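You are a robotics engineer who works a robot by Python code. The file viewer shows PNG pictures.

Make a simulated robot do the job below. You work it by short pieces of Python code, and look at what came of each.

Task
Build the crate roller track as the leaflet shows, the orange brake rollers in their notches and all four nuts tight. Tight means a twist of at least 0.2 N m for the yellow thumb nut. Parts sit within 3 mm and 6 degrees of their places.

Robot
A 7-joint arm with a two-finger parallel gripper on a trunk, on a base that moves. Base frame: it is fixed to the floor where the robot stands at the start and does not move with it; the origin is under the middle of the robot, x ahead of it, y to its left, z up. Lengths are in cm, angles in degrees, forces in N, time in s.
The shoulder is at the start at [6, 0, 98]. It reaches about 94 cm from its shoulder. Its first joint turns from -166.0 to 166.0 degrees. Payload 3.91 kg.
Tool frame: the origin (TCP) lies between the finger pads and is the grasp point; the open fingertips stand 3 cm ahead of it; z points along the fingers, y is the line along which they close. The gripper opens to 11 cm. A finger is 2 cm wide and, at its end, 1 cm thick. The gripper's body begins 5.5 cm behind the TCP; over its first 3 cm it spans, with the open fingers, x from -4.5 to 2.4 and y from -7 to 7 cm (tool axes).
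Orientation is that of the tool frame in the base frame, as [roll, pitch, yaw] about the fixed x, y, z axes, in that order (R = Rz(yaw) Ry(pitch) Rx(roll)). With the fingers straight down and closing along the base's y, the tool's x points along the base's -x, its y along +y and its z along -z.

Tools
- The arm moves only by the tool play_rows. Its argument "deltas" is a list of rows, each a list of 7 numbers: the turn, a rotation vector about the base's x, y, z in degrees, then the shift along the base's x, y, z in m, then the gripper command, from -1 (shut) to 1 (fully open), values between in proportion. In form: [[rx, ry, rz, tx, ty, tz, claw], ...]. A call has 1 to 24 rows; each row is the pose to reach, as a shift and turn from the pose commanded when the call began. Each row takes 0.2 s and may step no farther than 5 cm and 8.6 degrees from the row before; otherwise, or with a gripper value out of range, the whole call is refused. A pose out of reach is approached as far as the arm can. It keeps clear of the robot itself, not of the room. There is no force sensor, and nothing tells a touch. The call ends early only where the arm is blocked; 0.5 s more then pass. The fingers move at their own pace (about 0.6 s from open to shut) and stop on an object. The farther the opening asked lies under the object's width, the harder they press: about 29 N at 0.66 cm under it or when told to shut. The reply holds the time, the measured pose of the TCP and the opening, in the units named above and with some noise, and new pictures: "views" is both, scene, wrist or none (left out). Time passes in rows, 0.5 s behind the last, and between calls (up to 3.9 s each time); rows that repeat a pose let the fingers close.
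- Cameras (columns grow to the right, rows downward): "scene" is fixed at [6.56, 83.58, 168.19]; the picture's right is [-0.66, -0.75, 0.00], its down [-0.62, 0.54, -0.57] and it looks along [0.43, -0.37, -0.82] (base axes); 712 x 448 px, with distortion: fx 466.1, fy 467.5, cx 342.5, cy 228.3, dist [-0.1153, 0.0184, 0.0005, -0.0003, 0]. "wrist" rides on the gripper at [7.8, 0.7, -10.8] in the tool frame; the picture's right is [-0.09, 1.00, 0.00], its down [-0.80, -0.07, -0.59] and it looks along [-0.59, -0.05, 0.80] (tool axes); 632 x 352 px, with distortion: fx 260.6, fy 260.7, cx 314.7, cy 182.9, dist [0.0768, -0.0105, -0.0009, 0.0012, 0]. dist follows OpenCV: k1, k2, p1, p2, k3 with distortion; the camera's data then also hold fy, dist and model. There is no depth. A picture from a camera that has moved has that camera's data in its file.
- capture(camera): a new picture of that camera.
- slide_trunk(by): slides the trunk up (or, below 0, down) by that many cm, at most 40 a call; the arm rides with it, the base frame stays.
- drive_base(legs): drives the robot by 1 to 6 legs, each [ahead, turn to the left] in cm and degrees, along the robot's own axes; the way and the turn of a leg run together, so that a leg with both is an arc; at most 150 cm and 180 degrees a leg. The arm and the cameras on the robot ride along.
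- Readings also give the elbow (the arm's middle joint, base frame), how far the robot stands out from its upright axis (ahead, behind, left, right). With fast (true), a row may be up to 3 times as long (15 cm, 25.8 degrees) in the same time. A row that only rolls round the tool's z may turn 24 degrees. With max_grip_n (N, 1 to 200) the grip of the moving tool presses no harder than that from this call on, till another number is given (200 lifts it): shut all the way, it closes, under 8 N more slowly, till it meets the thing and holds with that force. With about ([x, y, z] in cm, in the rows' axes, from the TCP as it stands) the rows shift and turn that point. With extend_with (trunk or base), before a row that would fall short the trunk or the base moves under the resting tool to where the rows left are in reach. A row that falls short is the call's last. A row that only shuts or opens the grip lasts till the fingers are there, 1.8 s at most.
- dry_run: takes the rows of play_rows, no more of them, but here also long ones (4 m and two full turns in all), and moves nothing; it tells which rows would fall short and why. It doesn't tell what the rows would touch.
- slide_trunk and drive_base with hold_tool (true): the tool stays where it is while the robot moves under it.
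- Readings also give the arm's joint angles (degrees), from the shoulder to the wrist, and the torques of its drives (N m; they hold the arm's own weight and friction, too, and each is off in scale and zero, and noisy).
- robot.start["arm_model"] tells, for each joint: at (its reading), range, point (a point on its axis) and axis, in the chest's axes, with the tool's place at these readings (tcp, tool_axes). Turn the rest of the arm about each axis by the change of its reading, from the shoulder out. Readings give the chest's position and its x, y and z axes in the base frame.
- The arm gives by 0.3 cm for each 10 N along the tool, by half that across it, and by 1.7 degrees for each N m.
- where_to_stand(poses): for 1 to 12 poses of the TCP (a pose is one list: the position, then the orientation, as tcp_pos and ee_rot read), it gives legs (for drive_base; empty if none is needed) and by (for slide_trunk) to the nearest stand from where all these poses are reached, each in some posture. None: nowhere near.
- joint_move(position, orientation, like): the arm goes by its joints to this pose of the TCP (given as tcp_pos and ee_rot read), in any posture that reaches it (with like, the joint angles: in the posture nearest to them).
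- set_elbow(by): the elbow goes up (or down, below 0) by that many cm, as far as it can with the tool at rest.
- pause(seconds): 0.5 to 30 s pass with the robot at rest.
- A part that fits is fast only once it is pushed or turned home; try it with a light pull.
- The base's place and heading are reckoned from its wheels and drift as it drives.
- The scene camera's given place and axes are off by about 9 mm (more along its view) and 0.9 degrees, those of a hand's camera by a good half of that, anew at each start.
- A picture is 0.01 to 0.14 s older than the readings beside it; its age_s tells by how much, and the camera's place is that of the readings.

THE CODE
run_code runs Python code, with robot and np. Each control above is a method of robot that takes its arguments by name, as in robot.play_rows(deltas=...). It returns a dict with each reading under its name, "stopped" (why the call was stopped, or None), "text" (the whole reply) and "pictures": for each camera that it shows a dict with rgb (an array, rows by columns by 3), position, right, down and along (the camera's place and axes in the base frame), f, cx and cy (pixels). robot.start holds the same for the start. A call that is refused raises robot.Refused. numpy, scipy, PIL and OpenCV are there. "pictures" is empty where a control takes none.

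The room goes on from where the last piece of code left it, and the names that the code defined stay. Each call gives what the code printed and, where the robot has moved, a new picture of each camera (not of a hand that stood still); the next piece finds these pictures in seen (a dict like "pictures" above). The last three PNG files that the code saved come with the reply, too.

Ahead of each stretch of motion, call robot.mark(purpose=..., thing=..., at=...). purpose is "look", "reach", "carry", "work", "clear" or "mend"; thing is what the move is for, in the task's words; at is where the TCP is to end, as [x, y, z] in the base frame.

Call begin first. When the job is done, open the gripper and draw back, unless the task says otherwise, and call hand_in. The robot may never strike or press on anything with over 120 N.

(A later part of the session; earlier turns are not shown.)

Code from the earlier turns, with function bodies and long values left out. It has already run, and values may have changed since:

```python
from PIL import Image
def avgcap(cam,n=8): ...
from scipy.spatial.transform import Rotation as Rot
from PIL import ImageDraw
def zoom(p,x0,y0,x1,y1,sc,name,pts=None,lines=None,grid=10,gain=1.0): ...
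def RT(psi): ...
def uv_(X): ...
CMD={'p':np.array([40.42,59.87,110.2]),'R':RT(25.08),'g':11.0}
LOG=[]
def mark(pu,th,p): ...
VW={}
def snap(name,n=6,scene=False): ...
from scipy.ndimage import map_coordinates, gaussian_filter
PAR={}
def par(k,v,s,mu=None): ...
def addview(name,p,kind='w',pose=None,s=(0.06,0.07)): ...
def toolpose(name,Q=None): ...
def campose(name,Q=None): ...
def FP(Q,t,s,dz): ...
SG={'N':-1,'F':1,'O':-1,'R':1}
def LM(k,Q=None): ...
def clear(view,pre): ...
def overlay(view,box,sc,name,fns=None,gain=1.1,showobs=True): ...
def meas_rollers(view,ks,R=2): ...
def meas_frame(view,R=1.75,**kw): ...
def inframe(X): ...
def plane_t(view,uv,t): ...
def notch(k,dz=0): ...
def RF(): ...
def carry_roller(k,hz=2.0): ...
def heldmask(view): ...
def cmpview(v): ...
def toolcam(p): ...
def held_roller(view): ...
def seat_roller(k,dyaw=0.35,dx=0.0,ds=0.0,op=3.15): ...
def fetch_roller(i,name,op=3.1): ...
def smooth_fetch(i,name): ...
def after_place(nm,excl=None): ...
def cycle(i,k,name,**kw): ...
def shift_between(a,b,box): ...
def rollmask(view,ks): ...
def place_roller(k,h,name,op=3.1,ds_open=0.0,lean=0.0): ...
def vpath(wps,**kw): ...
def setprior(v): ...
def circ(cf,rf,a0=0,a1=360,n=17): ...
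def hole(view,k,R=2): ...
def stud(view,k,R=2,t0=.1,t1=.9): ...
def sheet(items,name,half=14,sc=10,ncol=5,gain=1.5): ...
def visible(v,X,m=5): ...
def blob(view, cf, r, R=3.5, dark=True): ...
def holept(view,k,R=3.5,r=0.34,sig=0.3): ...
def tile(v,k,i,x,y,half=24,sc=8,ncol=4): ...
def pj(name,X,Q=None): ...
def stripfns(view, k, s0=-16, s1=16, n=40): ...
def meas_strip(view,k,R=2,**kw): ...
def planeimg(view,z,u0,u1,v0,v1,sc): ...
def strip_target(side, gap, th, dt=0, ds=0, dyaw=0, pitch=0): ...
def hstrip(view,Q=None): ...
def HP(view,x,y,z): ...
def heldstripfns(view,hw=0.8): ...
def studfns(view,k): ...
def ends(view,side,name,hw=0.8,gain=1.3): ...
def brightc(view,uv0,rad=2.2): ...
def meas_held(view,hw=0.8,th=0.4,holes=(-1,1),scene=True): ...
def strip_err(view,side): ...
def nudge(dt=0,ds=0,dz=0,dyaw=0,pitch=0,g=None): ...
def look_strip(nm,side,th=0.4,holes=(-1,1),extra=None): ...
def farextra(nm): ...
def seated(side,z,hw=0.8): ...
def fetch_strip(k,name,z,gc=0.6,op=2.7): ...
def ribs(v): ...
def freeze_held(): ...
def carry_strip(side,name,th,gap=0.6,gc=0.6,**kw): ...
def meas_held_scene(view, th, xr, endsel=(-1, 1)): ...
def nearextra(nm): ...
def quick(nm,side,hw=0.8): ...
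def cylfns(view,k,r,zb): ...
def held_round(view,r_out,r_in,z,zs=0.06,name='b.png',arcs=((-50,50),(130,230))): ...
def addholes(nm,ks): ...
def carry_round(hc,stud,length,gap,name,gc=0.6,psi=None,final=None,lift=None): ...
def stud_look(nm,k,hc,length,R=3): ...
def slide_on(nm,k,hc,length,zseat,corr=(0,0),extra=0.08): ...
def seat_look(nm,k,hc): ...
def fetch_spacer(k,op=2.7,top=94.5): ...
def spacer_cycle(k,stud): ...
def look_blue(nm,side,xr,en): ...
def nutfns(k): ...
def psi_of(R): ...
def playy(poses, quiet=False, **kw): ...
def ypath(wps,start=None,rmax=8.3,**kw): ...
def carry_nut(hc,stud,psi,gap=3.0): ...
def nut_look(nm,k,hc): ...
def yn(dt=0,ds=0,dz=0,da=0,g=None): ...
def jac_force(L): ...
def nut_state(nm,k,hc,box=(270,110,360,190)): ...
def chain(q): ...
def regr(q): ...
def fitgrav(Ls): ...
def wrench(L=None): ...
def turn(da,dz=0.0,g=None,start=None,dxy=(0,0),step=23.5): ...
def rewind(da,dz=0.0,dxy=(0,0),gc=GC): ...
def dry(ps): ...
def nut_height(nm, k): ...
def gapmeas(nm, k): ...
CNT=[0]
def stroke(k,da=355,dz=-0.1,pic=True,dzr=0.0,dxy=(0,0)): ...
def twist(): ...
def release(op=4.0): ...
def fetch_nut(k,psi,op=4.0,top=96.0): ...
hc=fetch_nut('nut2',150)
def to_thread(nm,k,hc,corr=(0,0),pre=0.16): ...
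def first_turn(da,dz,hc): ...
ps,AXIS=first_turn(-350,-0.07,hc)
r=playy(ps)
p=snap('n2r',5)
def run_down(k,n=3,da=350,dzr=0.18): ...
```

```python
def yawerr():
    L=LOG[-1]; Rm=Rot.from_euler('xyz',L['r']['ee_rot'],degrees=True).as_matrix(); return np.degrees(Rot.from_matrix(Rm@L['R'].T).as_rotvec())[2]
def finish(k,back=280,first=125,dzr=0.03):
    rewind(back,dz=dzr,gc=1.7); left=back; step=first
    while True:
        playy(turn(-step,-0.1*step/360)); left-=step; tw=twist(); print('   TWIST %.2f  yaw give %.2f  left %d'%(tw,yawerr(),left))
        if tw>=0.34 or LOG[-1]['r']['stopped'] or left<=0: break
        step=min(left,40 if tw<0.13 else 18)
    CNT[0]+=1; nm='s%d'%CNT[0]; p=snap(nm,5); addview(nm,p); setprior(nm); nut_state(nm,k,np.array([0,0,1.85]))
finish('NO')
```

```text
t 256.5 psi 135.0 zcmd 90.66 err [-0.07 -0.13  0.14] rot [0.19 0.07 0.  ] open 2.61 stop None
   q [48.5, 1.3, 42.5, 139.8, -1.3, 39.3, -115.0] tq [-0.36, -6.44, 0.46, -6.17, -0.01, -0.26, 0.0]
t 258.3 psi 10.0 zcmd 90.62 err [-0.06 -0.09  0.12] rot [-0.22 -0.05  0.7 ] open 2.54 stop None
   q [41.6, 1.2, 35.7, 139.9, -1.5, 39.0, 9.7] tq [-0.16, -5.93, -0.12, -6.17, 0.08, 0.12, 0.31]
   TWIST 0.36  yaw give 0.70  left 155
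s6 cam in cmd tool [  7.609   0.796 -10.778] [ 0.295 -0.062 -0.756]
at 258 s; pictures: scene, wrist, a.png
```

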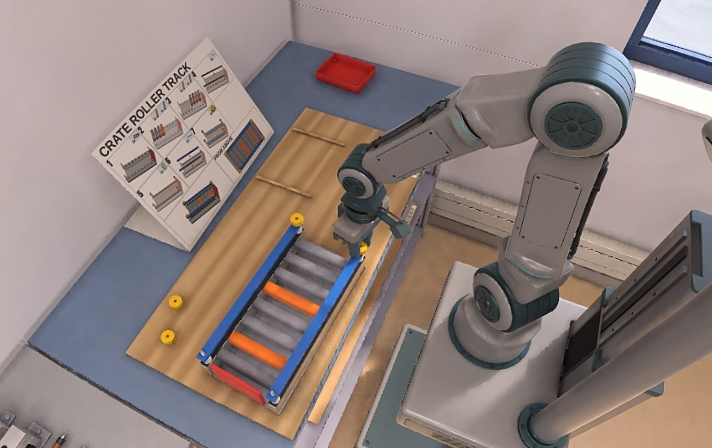

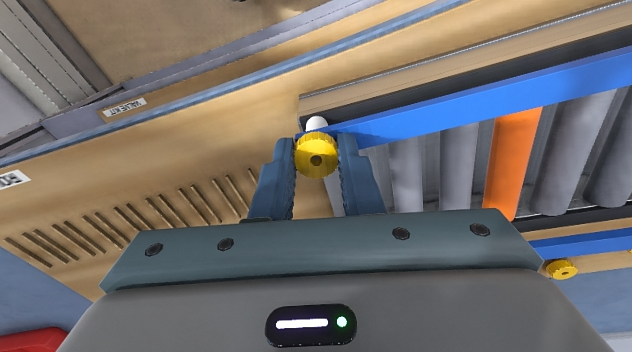

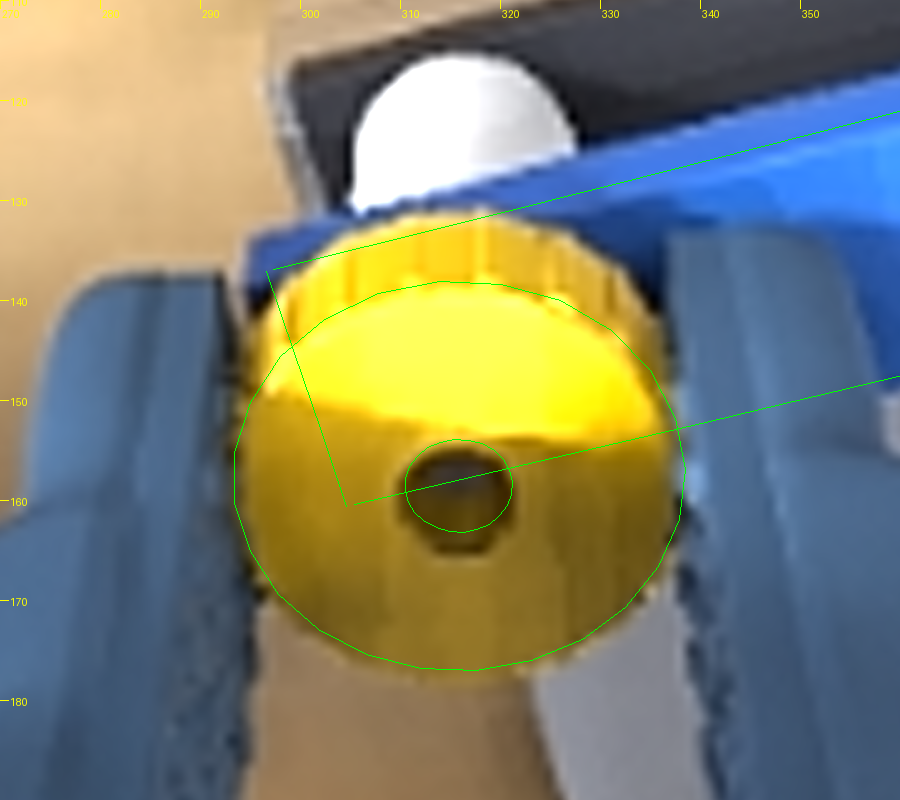

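```python
hc=fetch_nut('nut3',150)
if 2.3<LOG[-1]['r']['opening']<2.65 and np.abs(hc[:2]).max()<.2:
    r=carry_nut(hc,'NR',248); nut_look('n3p','NR',hc)
```

```text
24
t 263.7 psi 150.0 zcmd 82.13 err [ 0.01 -0.02 -0.05] rot [-0.06  0.08 -0.1 ] open 4.05 stop None
   q [6.9, 62.3, 49.3, 69.8, -46.5, 67.7, -81.5] tq [0.41, -24.37, 5.97, -5.61, -0.12, -0.07, -0.06]
t 264.4 psi 150.0 zcmd 82.13 err [ 0.02 -0.02 -0.06] rot [-0.06  0.08 -0.1 ] open 2.57 stop None
   q [6.9, 62.3, 49.3, 69.8, -46.5, 67.7, -81.5] tq [-0.1, -24.27, 6.02, -5.89, -0.09, -0.04, -0.03]
nut3g cam in cmd tool [  7.944   0.432 -10.762] [-0.173 -0.036 -0.031]
[-0.019 -0.058  1.826]
held [-0.015 -0.004  1.845] [-0.014  0.025]
17
t 268.1 psi 248.0 zcmd 94.93 err [-0.08  0.06 -0.01] rot [-0.15 -0.14 -0.2 ] open 2.57 stop None
   q [16.8, 43.1, 83.8, 113.3, -46.7, 69.3, -137.2] tq [0.19, -13.29, 6.79, -5.77, -0.15, -0.06, -0.02]
n3p cam in cmd tool [  7.987   0.799 -10.684] [-0.22  -0.156  0.267]
bottom - stud top (frame axes) [0.026 0.035 2.971] stud px [315.372 126.904]
at 268 s; pictures: scene, wrist, b.png, a.png
```

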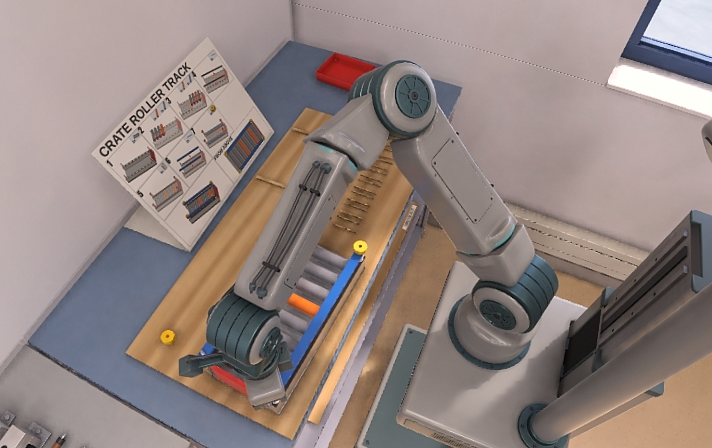

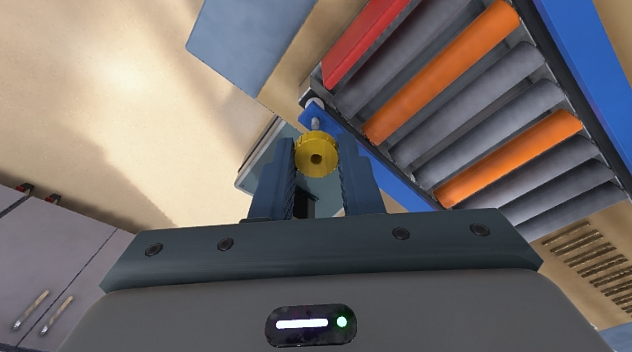

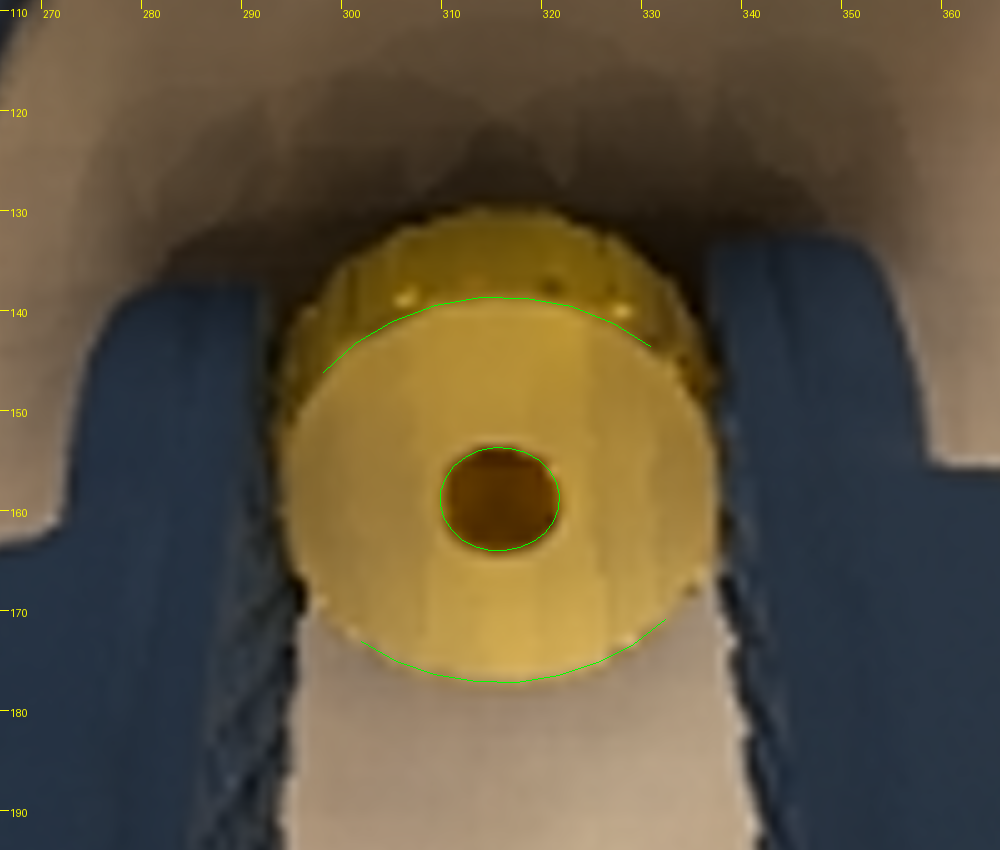

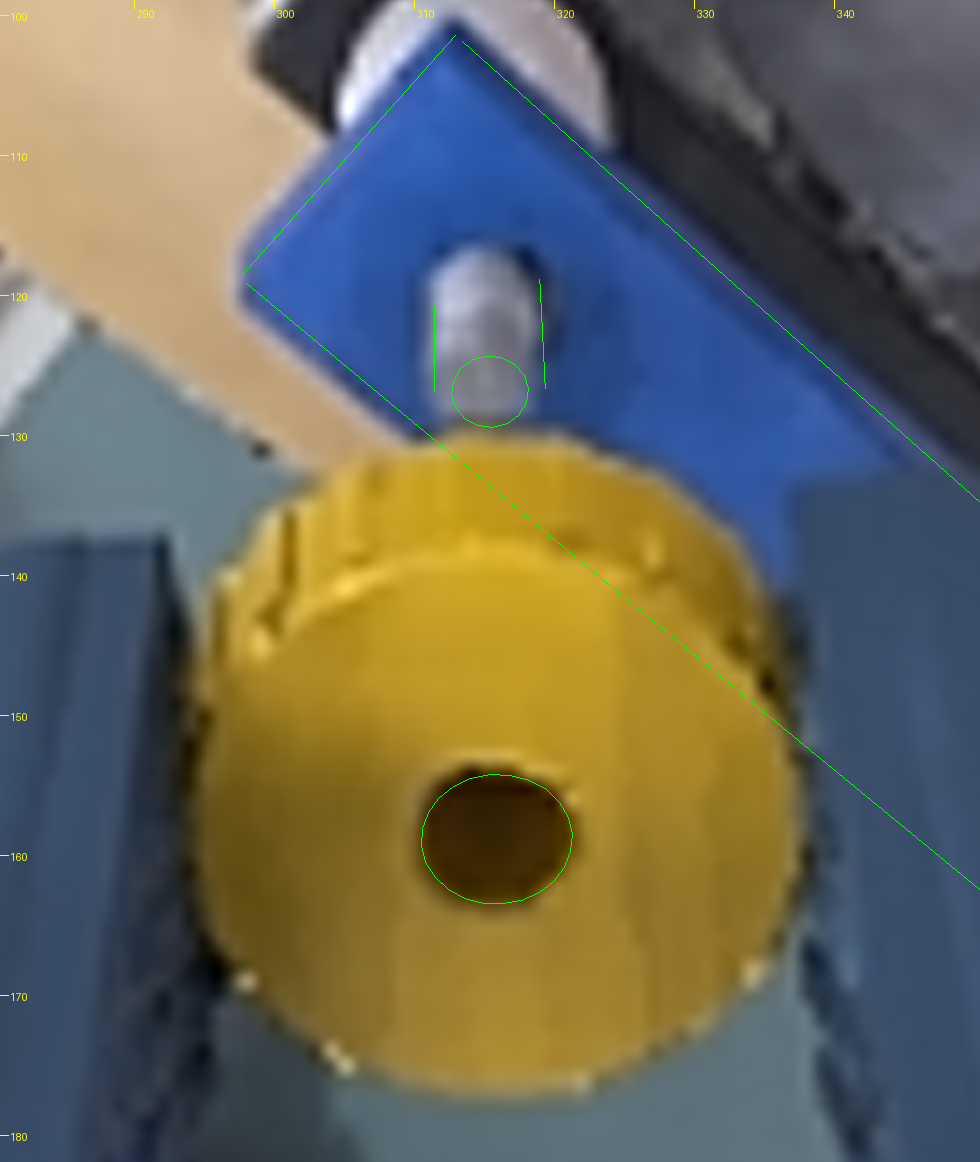

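```python
print(LOG[-1]['r']['elbow'])
x=to_thread('n3p','NR',hc,corr=(-0.01,0.01))
if 2<x[2]<9:
    ps,AXIS=first_turn(-355,-0.07,hc); r=playy(ps); wrench()
p=snap('n3r',5); addview('n3r',p); setprior('n3r'); nut_state('n3r','NR',hc); print(r['elbow'],uv_(AXIS),uv_(LM('NR')[0]))
```

```text
[39.52, 44.07, 125.57]
t 269.7 psi 248.0 zcmd 90.89 err [-0.2  -0.17  0.06] rot [-0.   -0.14 -0.2 ] open 2.55 stop None
   q [14.5, 45.2, 79.3, 116.1, -50.5, 64.8, -134.8] tq [0.63, -13.01, 5.67, -5.15, -0.43, -0.04, -0.06]
   force on the hand [-1.6  0.5  2.9] moment [-0.   -0.01 -0.  ] j7 -0.00
t 273.5 psi -107.0 zcmd 90.82 err [ 0.02  0.01 -0.04] rot [0.21 0.08 0.  ] open 2.41 stop None
   q [-47.6, 18.1, -5.7, 116.1, 2.7, 45.9, 172.4] tq [0.49, -14.44, -0.49, -6.9, -0.24, 0.01, -0.08]
   force on the hand [-0.1  0.9 -0.5] moment [ 0.04  0.02 -0.03] j7 -0.02
n3r cam in cmd tool [  8.006   0.939 -10.886] [ 0.139  0.036 -0.004]
[19.05, 51.04, 132.5] [59.042 56.94  90.894] [59.078 56.961 83.688]
at 273 s; pictures: scene, wrist, a.png
```

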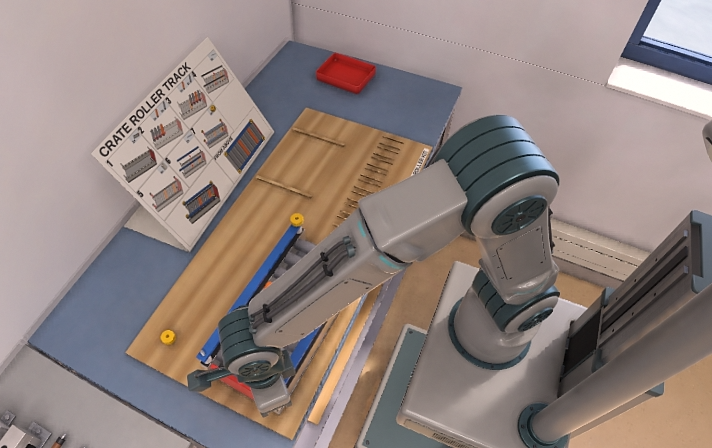

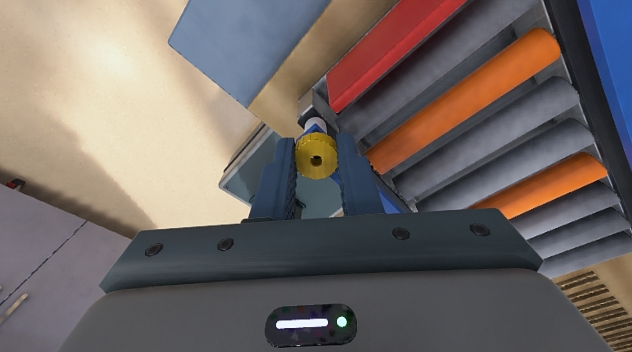

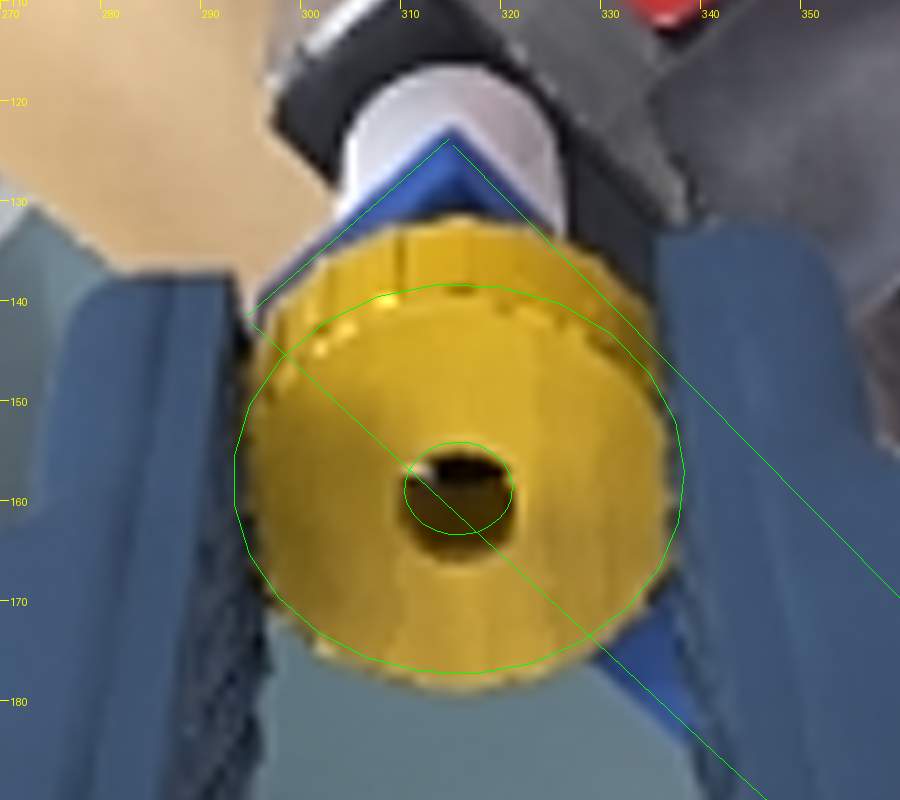

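```python
def run_down(k,hi,n=3,da=355,dzr=0.1):
    for i in range(n):
        d=(AXIS-CMD['p'])[:2]
        rewind(hi-CMD['psi'],dz=dzr if i==0 else 0,dxy=d)
        playy(turn(-da,-0.1*da/360)); wrench(); CNT[0]+=1
        nm='s%d'%CNT[0]; p=snap(nm,5); addview(nm,p); setprior(nm); NM.append(nm)
        if LOG[-1]['r']['stopped'] or abs(twist())>0.14: break
    M=Image.new('RGB',(500*len(NM),500))
    for i,v in enumerate(NM): M.paste(zoom(VW[v],285,112,347.5,174.5,8,None,gain=1.5),(500*i,0))
    M.save('a.png')
NM=[]; run_down('NR',260)
```

```text
t 278.3 psi 260.0 zcmd 90.92 err [0.01 0.09 0.08] rot [-0.11 -0.16  0.  ] open 2.5 stop None
   q [11.4, 37.6, 71.4, 116.1, -43.0, 58.4, -153.3] tq [-0.27, -13.59, 5.17, -6.22, -0.1, -0.11, -0.05]
t 281.9 psi -95.0 zcmd 90.83 err [-0.09  0.    0.04] rot [0. 0. 0.] open 2.45 stop None
   q [-46.6, 18.0, -4.5, 116.1, 1.9, 45.9, 161.1] tq [0.41, -14.57, -0.13, -6.98, -0.02, -0.17, -0.13]
   force on the hand [-0.1 -0.  -0.2] moment [-0.07 -0.03 -0.07] j7 -0.07
s7 cam in cmd tool [  7.917   0.85  -10.844] [-0.007  0.092  0.11 ]
t 287.1 psi 260.0 zcmd 90.83 err [ 0.06 -0.06 -0.17] rot [-0.   -0.36  0.3 ] open 2.45 stop None
   q [11.4, 37.8, 71.6, 116.3, -43.4, 58.5, -153.3] tq [0.33, -13.01, 5.86, -5.94, -0.06, -0.27, -0.04]
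t 290.9 psi -95.0 zcmd 90.73 err [ 0.04  0.05 -0.05] rot [0.1  0.17 0.1 ] open 2.58 stop None
   q [-48.4, 18.2, -6.7, 116.1, 3.3, 45.8, 159.7] tq [1.02, -14.79, -0.87, -6.96, -0.24, -0.16, -0.06]
   force on the hand [-0.9  1.  -0.6] moment [-0.04  0.01 -0.  ] j7 -0.00
s8 cam in cmd tool [  7.914   1.051 -10.753] [ 0.2    0.076 -0.03 ]
t 295.8 psi 260.0 zcmd 90.73 err [ 0.05  0.07 -0.01] rot [-0.16  0.11  0.1 ] open 2.53 stop None
   q [11.1, 37.7, 71.0, 116.0, -42.8, 58.4, -153.6] tq [-0.5, -13.21, 5.32, -5.98, -0.22, -0.03, -0.03]
t 299.4 psi -95.0 zcmd 90.63 err [-0.08  0.16  0.01] rot [0.15 0.26 0.3 ] open 2.63 stop None
   q [-48.8, 18.3, -7.2, 116.1, 3.4, 45.7, 159.4] tq [-0.09, -14.61, -0.47, -6.27, -0.03, 0.03, 0.11]
   force on the hand [0.8 0.7 0.1] moment [0.04 0.11 0.16] j7 0.17
s9 cam in cmd tool [  8.004   0.932 -10.792] [ 0.188  0.033 -0.278]
at 299 s; pictures: scene, wrist, a.png
```

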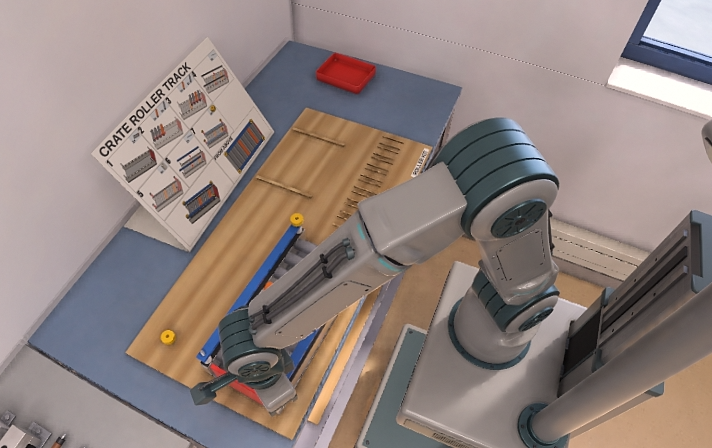

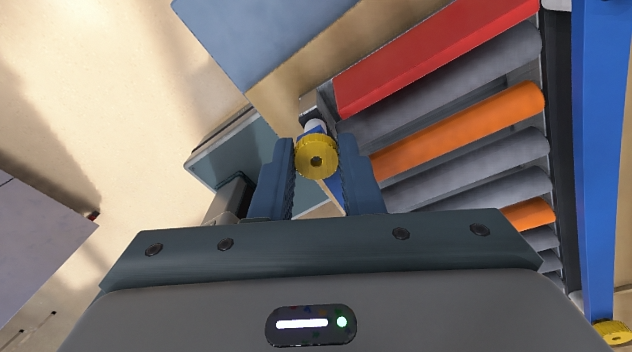

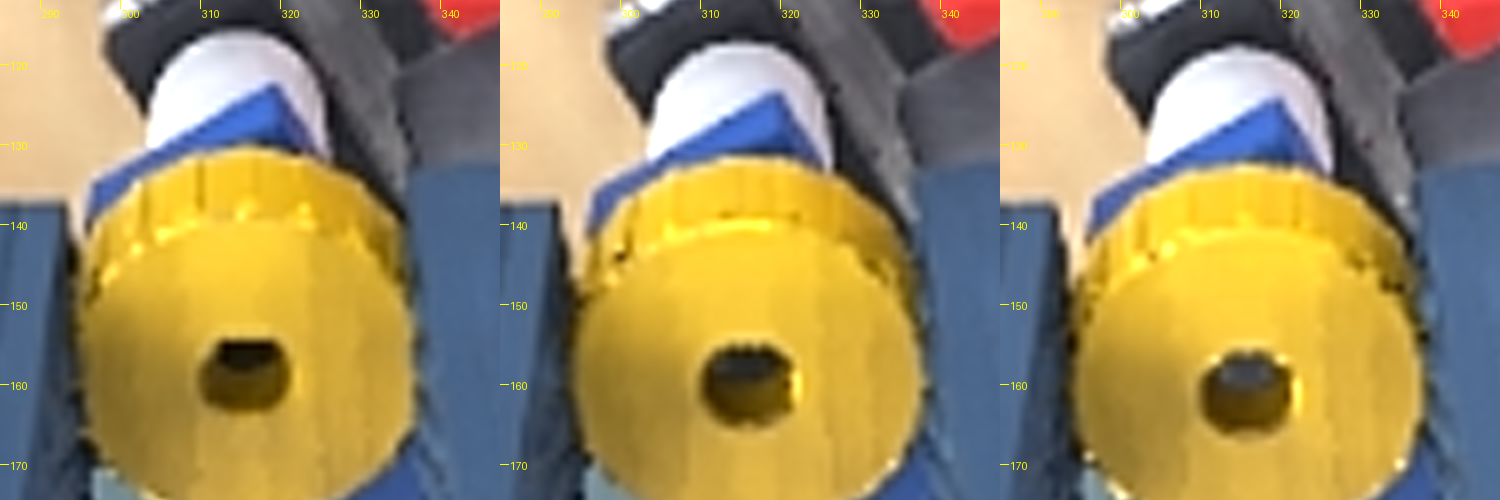

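```python
Sn=avgcap('scene',12); addview('Sn',Sn,'s')
for k in('FO','NO'):
    uv,d=blob('Sn',lambda Q:LM(k,Q)+[0,0,5.05],0.33,R=1.5); zs=np.linspace(4,6,41); pp=pj('Sn',LM(k)+np.c_[0*zs,0*zs,zs]); i=np.argmin(np.linalg.norm(pp-uv,axis=1)); print(k,'hole height',zs[i],'miss',np.linalg.norm(pp[i]-uv))
def stackfns(k,zn=5.0):
    return [circ(lambda Q,z=z:LM(k,Q)+[0,0,z],lambda Q,r=r:r,n=33) for z,r in((zn,1.36),(zn,.33),(zn-1,1.36),(0.4,.8))]+seated(SG[k[0]],3.4,.9)
items=[('Sn',LM(k)+[0,0,3.5],stackfns(k),k) for k in('FO','NO')]
sheet(items,'b.png',half=15,sc=22,ncol=2,gain=1.2)
names=['n1r','n1s','n1t','n1u','n1v','s1','s2','n2q','n2r','s3','s4','s5','s6','n3r','s7','s8','s9']
M=Image.new('RGB',(250*6,330*3))
for i,v in enumerate(names):
    im=zoom(VW[v],295,111,336.7,166,6,None,gain=2.2,grid=0); ImageDraw.Draw(im).text((5,5),v+' %.0f'%psi_of(VW[v]['cmd'][1]),fill=(255,0,0)); M.paste(im,(250*(i%6),330*(i//6)))
M.save('a.png')
for v in names:
    t,R=toolpose(v); uv,d=blob(v,lambda Q:(t+R@np.array([0,0,1.85]))[None],0.33,R=4)
    g=gaussian_filter(VW[v]['rgbf'].mean(2),.5)[:,313:318].mean(1); dg=np.gradient(g); j=108+np.argmax(dg[108:121]); w=np.maximum(dg[j-2:j+3],0)**2; foot=(np.arange(j-2,j+3)*w).sum()/w.sum()
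    print(v,'zcmd %.2f tcp %.2f hole %.2f foot %.2f diff %.2f open %.2f tq %.2f'%(VW[v]['cmd'][0][2],t[2],uv[1],foot,uv[1]-foot,VW[v]['r']['opening'],VW[v]['r']['joint torques'][6]+.055))
```

```text
FO hole height 5.05 miss 0.1346291201783668
NO hole height 5.55 miss 2.013453483219853
n1r zcmd 91.16 tcp 91.16 hole 158.46 foot 111.96 diff 46.51 open 2.49 tq 0.03
n1s zcmd 90.76 tcp 90.86 hole 158.56 foot 112.71 diff 45.85 open 2.40 tq 0.06
n1t zcmd 90.68 tcp 90.78 hole 158.31 foot 113.75 diff 44.56 open 2.40 tq 0.04
n1u zcmd 90.88 tcp 90.85 hole 159.64 foot 114.09 diff 45.55 open 2.43 tq 0.04
n1v zcmd 90.76 tcp 90.73 hole 159.46 foot 114.74 diff 44.72 open 2.43 tq 0.04
s1 zcmd 90.66 tcp 90.66 hole 159.79 foot 115.22 diff 44.57 open 2.46 tq 0.07
s2 zcmd 90.56 tcp 90.55 hole 160.79 foot 116.30 diff 44.49 open 2.45 tq 0.06
n2q zcmd 90.81 tcp 90.92 hole 158.21 foot 113.43 diff 44.79 open 2.56 tq -0.00
n2r zcmd 90.74 tcp 90.81 hole 159.89 foot 115.29 diff 44.60 open 2.41 tq 0.06
s3 zcmd 90.82 tcp 90.80 hole 159.76 foot 116.09 diff 43.67 open 2.52 tq 0.04
s4 zcmd 90.72 tcp 90.76 hole 160.61 foot 116.76 diff 43.85 open 2.54 tq -0.06
s5 zcmd 90.63 tcp 90.67 hole 161.01 foot 116.60 diff 44.41 open 2.55 tq 0.03
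s6 zcmd 90.62 tcp 90.65 hole 159.26 foot 115.71 diff 43.55 open 2.54 tq 0.36
n3r zcmd 90.82 tcp 90.83 hole 160.44 foot 116.65 diff 43.79 open 2.41 tq -0.03
s7 zcmd 90.83 tcp 90.85 hole 158.91 foot 116.05 diff 42.86 open 2.45 tq -0.08
s8 zcmd 90.73 tcp 90.70 hole 160.04 foot 117.38 diff 42.65 open 2.58 tq -0.00
s9 zcmd 90.63 tcp 90.63 hole 161.26 foot 118.08 diff 43.18 open 2.63 tq 0.17
at 299 s; pictures: b.png, a.png
```

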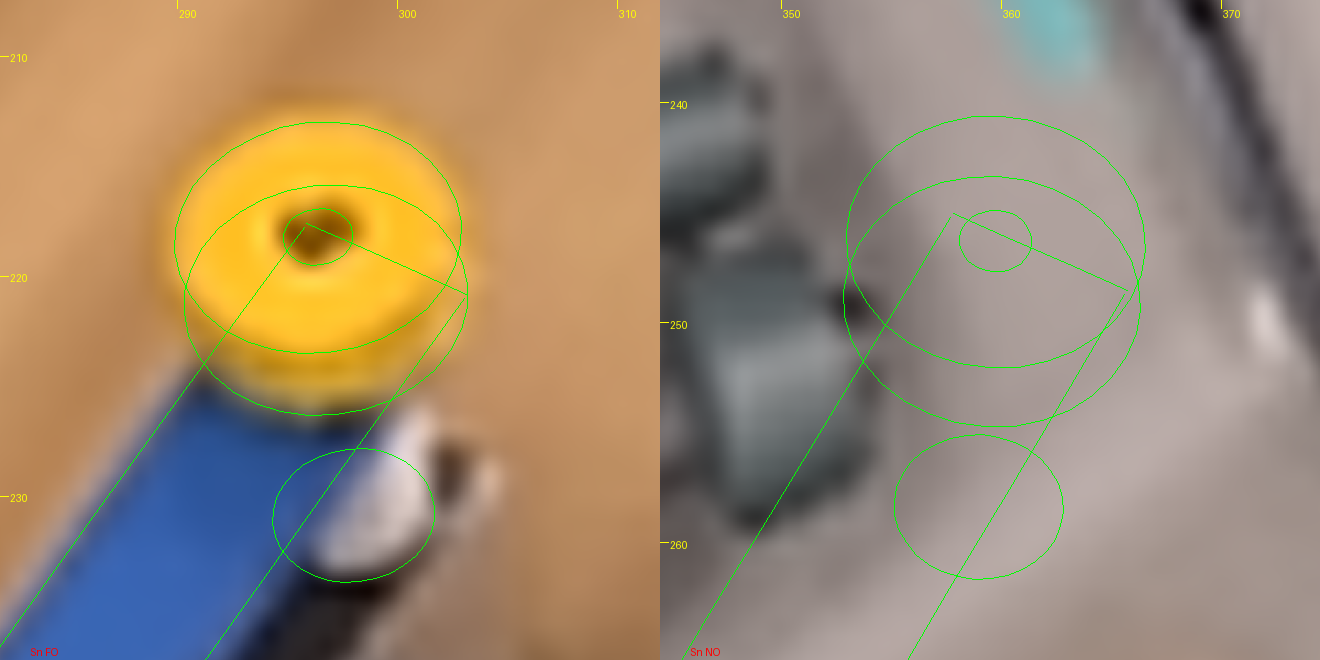

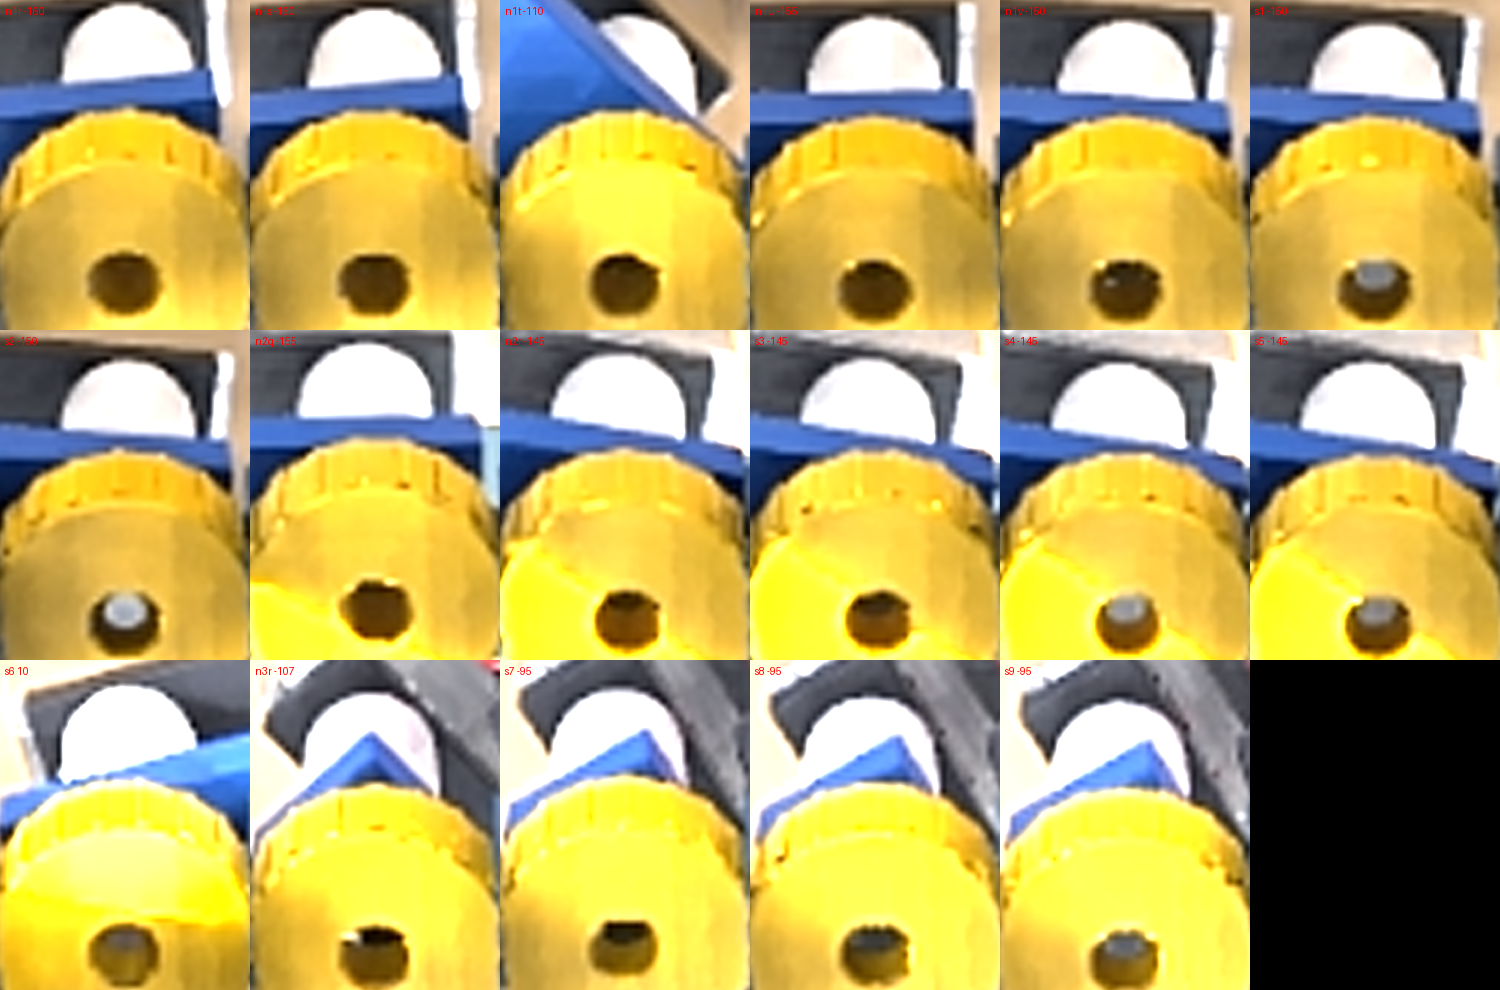

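```python
def finish(k,back=200,first=25,dzr=0.1):
    rewind(back,dz=dzr,gc=1.7); left=back; step=first
    while True:
        playy(turn(-step,-0.1*step/360)); left-=step; tw=twist(); print('   TWIST %.2f  yaw give %.2f  left %d'%(tw,yawerr(),left))
        if tw>=0.33 or LOG[-1]['r']['stopped'] or left<=back-110: break
        step=min(left,18)
    CNT[0]+=1; nm='f'+k; p=snap(nm,5); addview(nm,p); setprior(nm); nut_state(nm,k,np.array([0,0,1.85]))
finish('NR')
```

```text
t 302.8 psi 105.0 zcmd 90.73 err [ 0.05 -0.01 -0.03] rot [-0.1   0.02  0.3 ] open 2.5 stop None
   q [-14.2, 21.1, 34.0, 116.1, -15.8, 47.4, -22.8] tq [0.4, -14.16, 1.61, -7.24, -0.17, 0.03, -0.02]
t 303.6 psi 80.0 zcmd 90.72 err [ 0.02 -0.02 -0.03] rot [-0.08  0.06  0.3 ] open 2.57 stop None
   q [-18.7, 20.1, 28.4, 116.2, -12.8, 46.9, -0.7] tq [0.76, -14.4, 0.64, -7.13, -0.32, -0.04, 0.06]
   TWIST 0.11  yaw give 0.30  left 175
t 304.6 psi 62.0 zcmd 90.72 err [ 0.02  0.11 -0.04] rot [0.02 0.14 0.8 ] open 2.44 stop None
   q [-21.8, 19.6, 24.6, 116.1, -10.9, 46.6, 15.0] tq [0.92, -14.74, -0.09, -7.66, -0.09, 0.29, 0.43]
   TWIST 0.48  yaw give 0.80  left 157
fNR cam in cmd tool [  7.528   0.339 -10.784] [-0.105  0.178 -0.861]
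at 305 s; pictures: scene, wrist, a.png
```

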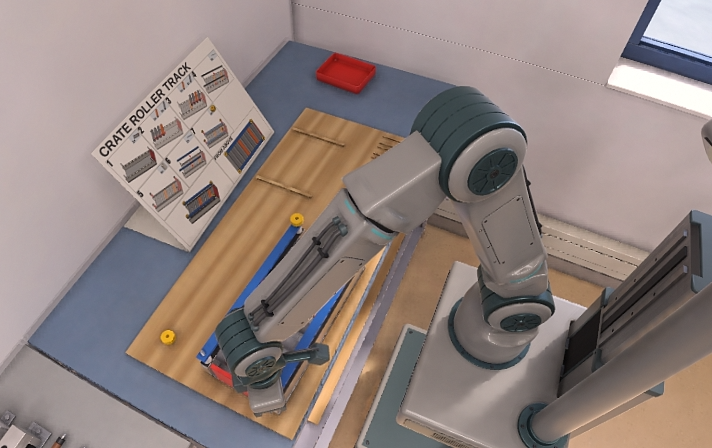

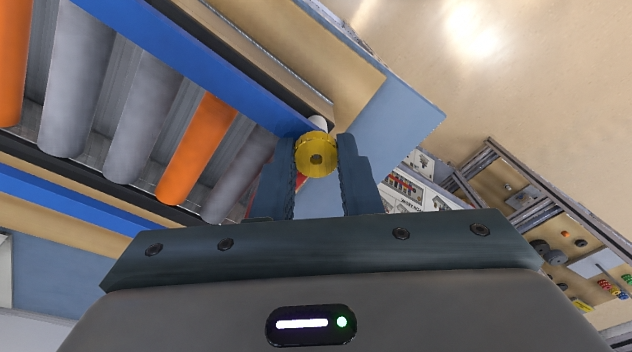

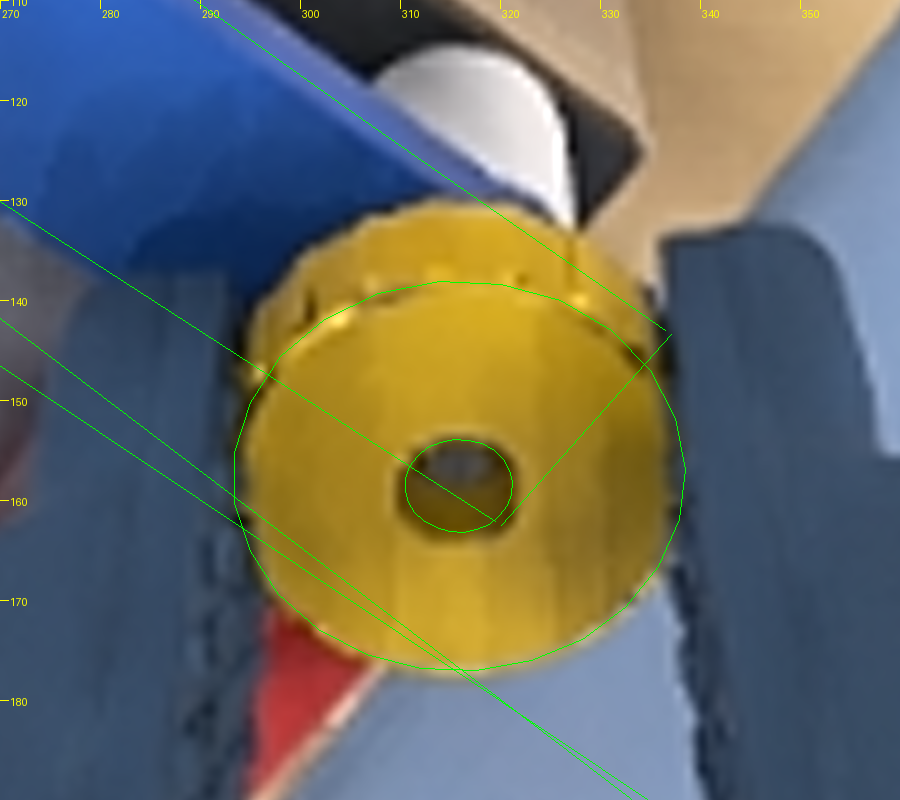

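```python
hc=fetch_nut('nut4',150)
Sn=avgcap('scene',12); addview('Sn',Sn,'s')
sheet([('Sn',LM(k)+[0,0,3.5],stackfns(k),k) for k in('NO','NR')],'a.png',half=15,sc=22,ncol=2,gain=1.0)
```

```text
18
t 309.3 psi 150.0 zcmd 82.13 err [ 0.14  0.02 -0.01] rot [ 0.  -0.  -0.1] open 2.61 stop None
   q [-6.6, 56.6, 33.9, 70.7, -31.7, 61.8, -81.6] tq [0.13, -24.27, 4.16, -6.46, -0.07, 0.0, -0.04]
nut4g cam in cmd tool [  8.077   0.403 -10.772] [ 0.014 -0.063  0.151]
[-0.06  -0.006  1.842]
held [-0.095 -0.01   1.865] [-0.018  0.029]
at 309 s; pictures: scene, wrist, b.png, a.png
```

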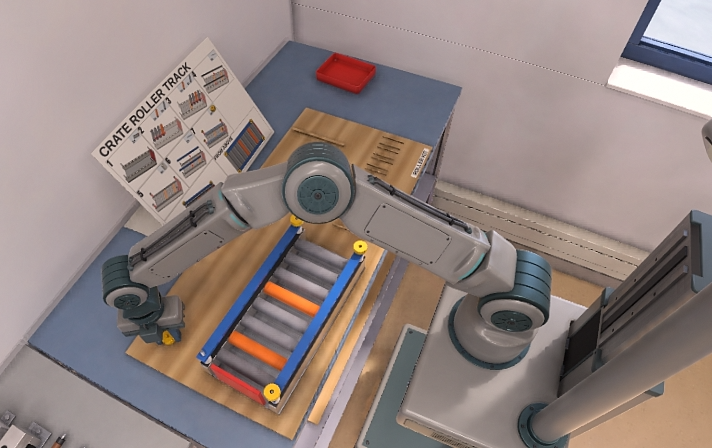

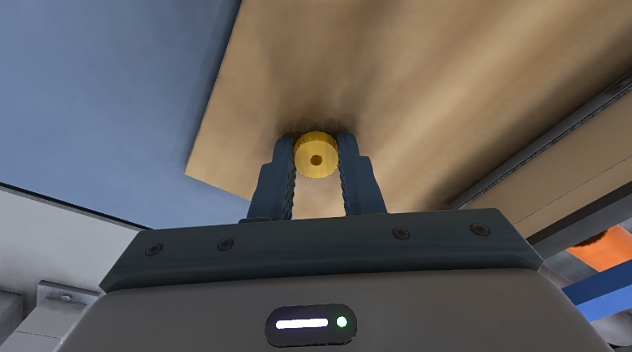

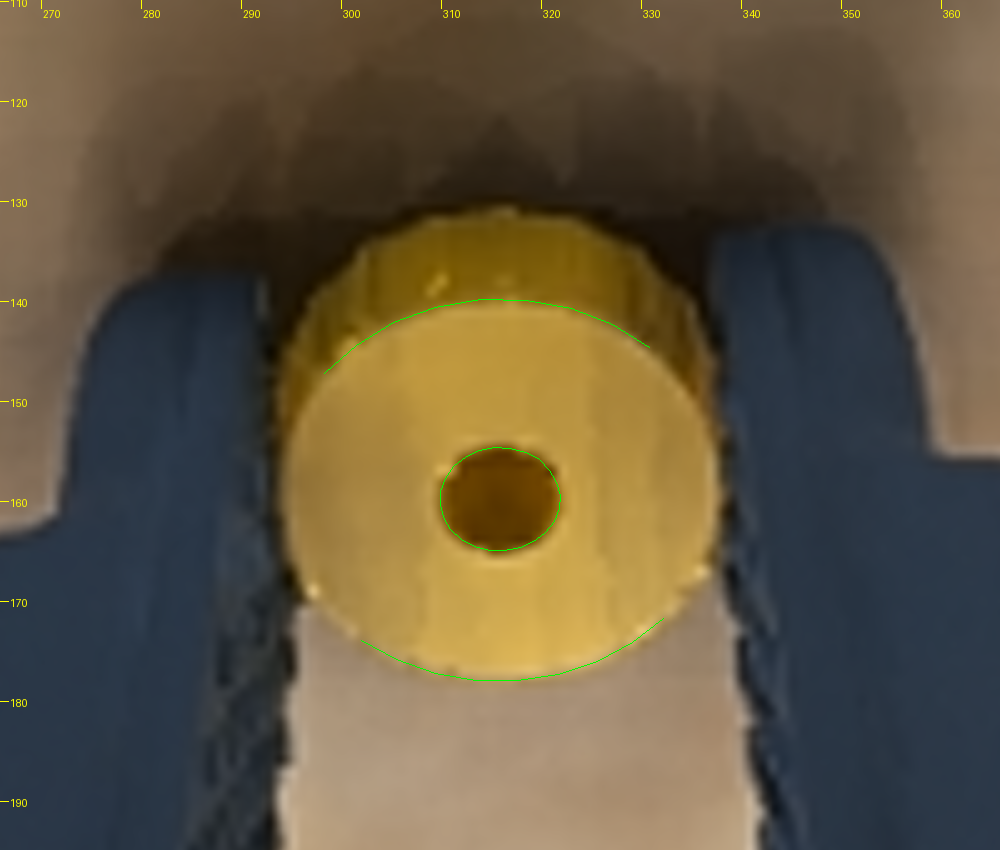

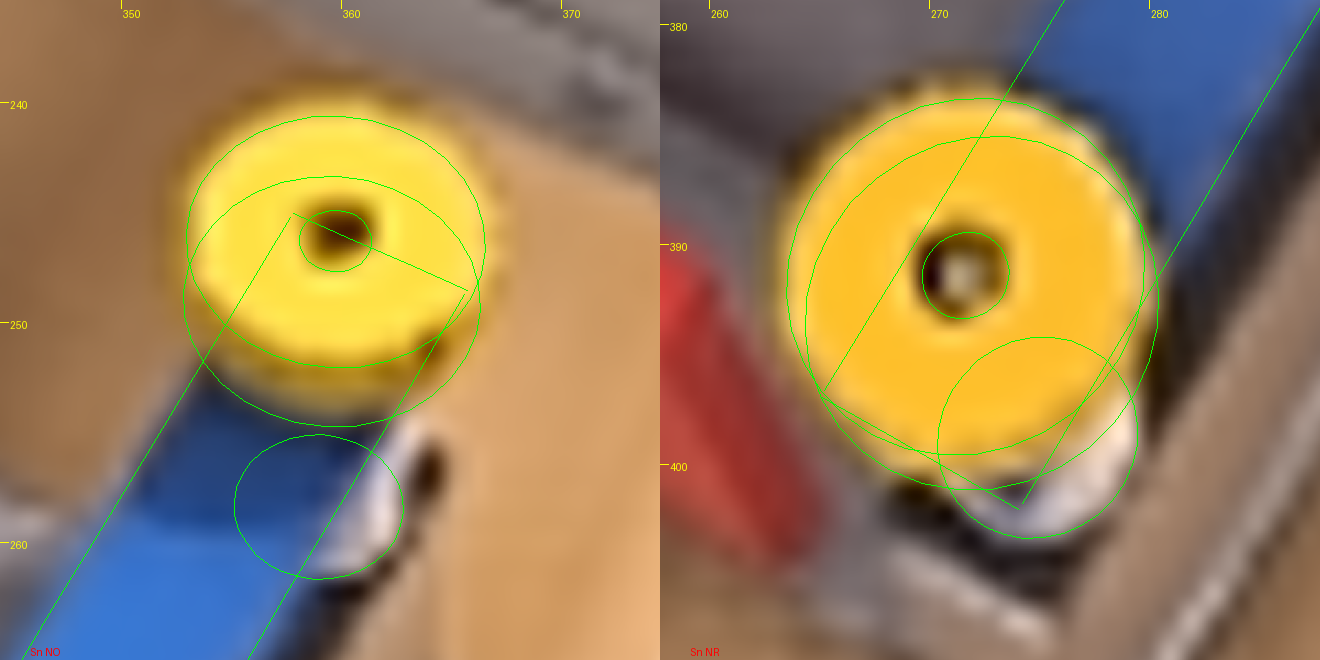

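```python
for L in LOG:
    if abs(L['p'][2]-88.03)<0.06: print(uv_(L['p'])); wrench(L)
def layer(key,side,hw,dz=0,ss=np.linspace(-15,15,61),e=1):
    return lambda Q:FP(Q,side*Q['fd'][1]+Q[key][0]+Q[key][1]*ss/16.3+e*Q[hw][0],ss,Q[key][2]+Q[key][3]*ss/16.3-(Q[hw][1] if dz else 0))
par('kw',[0.8,0.4],[.02,.05]); par('bw',[0.9,0.8],[.02,.05])
for key,z in(('kF',.4),('kN',.4),('bF',3.4),('bN',3.45)): par(key,[0,0,z,0],[.15,.15,.3,.2])
def lfns(v,key,side,hw):
    o=inframe(campose(v)[0]); F=[]
    for e in(-1,1):
        F.append(layer(key,side,hw,0,e=e))
        if e*(o[0]-side*7.39)>1.5: F.append(layer(key,side,hw,1,e=e))
    return F
def okline(v,f):
    X=f(PAR); o,R=campose(v); Y=(X-o)@R; m=(Y[:,2]>1)&(np.hypot(Y[:,0],Y[:,1])<1.4*Y[:,2]); return pj(v,X[m]) if m.sum()>1 else None
def lshow(v,layers,box,sc):
    Ls=[okline(v,f) for a in layers for f in lfns(v,*a)]
    return zoom(VW[v],*box,sc,None,lines=[l for l in Ls if l is not None],gain=1.4)
KF,KN,BF,BN=('kF',1,'kw'),('kN',-1,'kw'),('bF',1,'bw'),('bN',-1,'bw')
M=Image.new('RGB',(1500,1000))
M.paste(lshow('B1r',[KN],(480,0,630,200),5),(0,0)); M.paste(lshow('B2r',[KF,BF],(0,0,150,200),5),(750,0)); M.save('a.png')
M=Image.new('RGB',(1500,1200))
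M.paste(lshow('s6',[KN,BN],(330,30,630,150),5),(0,0)); M.paste(lshow('s5',[KN,BN],(0,50,300,170),5),(0,600)); M.save('b.png')
lshow('nut4g',[KF,BF],(500,120,632,352),5).save('c.png')
```

```text
[71.795 23.447 88.036]
   force on the hand [-0.2  0.1 -1.2] moment [ 0.04 -0.    0.03] j7 0.04
[57.02  24.45  88.047]
   force on the hand [ 0.6 -0.2 -0.5] moment [ 0.   -0.01  0.  ] j7 0.01
[58.943 56.939 88.034]
   force on the hand [-0.1  0.1 -0.1] moment [-0.    0.08  0.02] j7 0.03
[73.653 56.066 88.027]
   force on the hand [ 2.9 -0.1  1.3] moment [ 0.    0.03 -0.01] j7 -0.00
at 309 s; pictures: a.png, b.png, c.png
```

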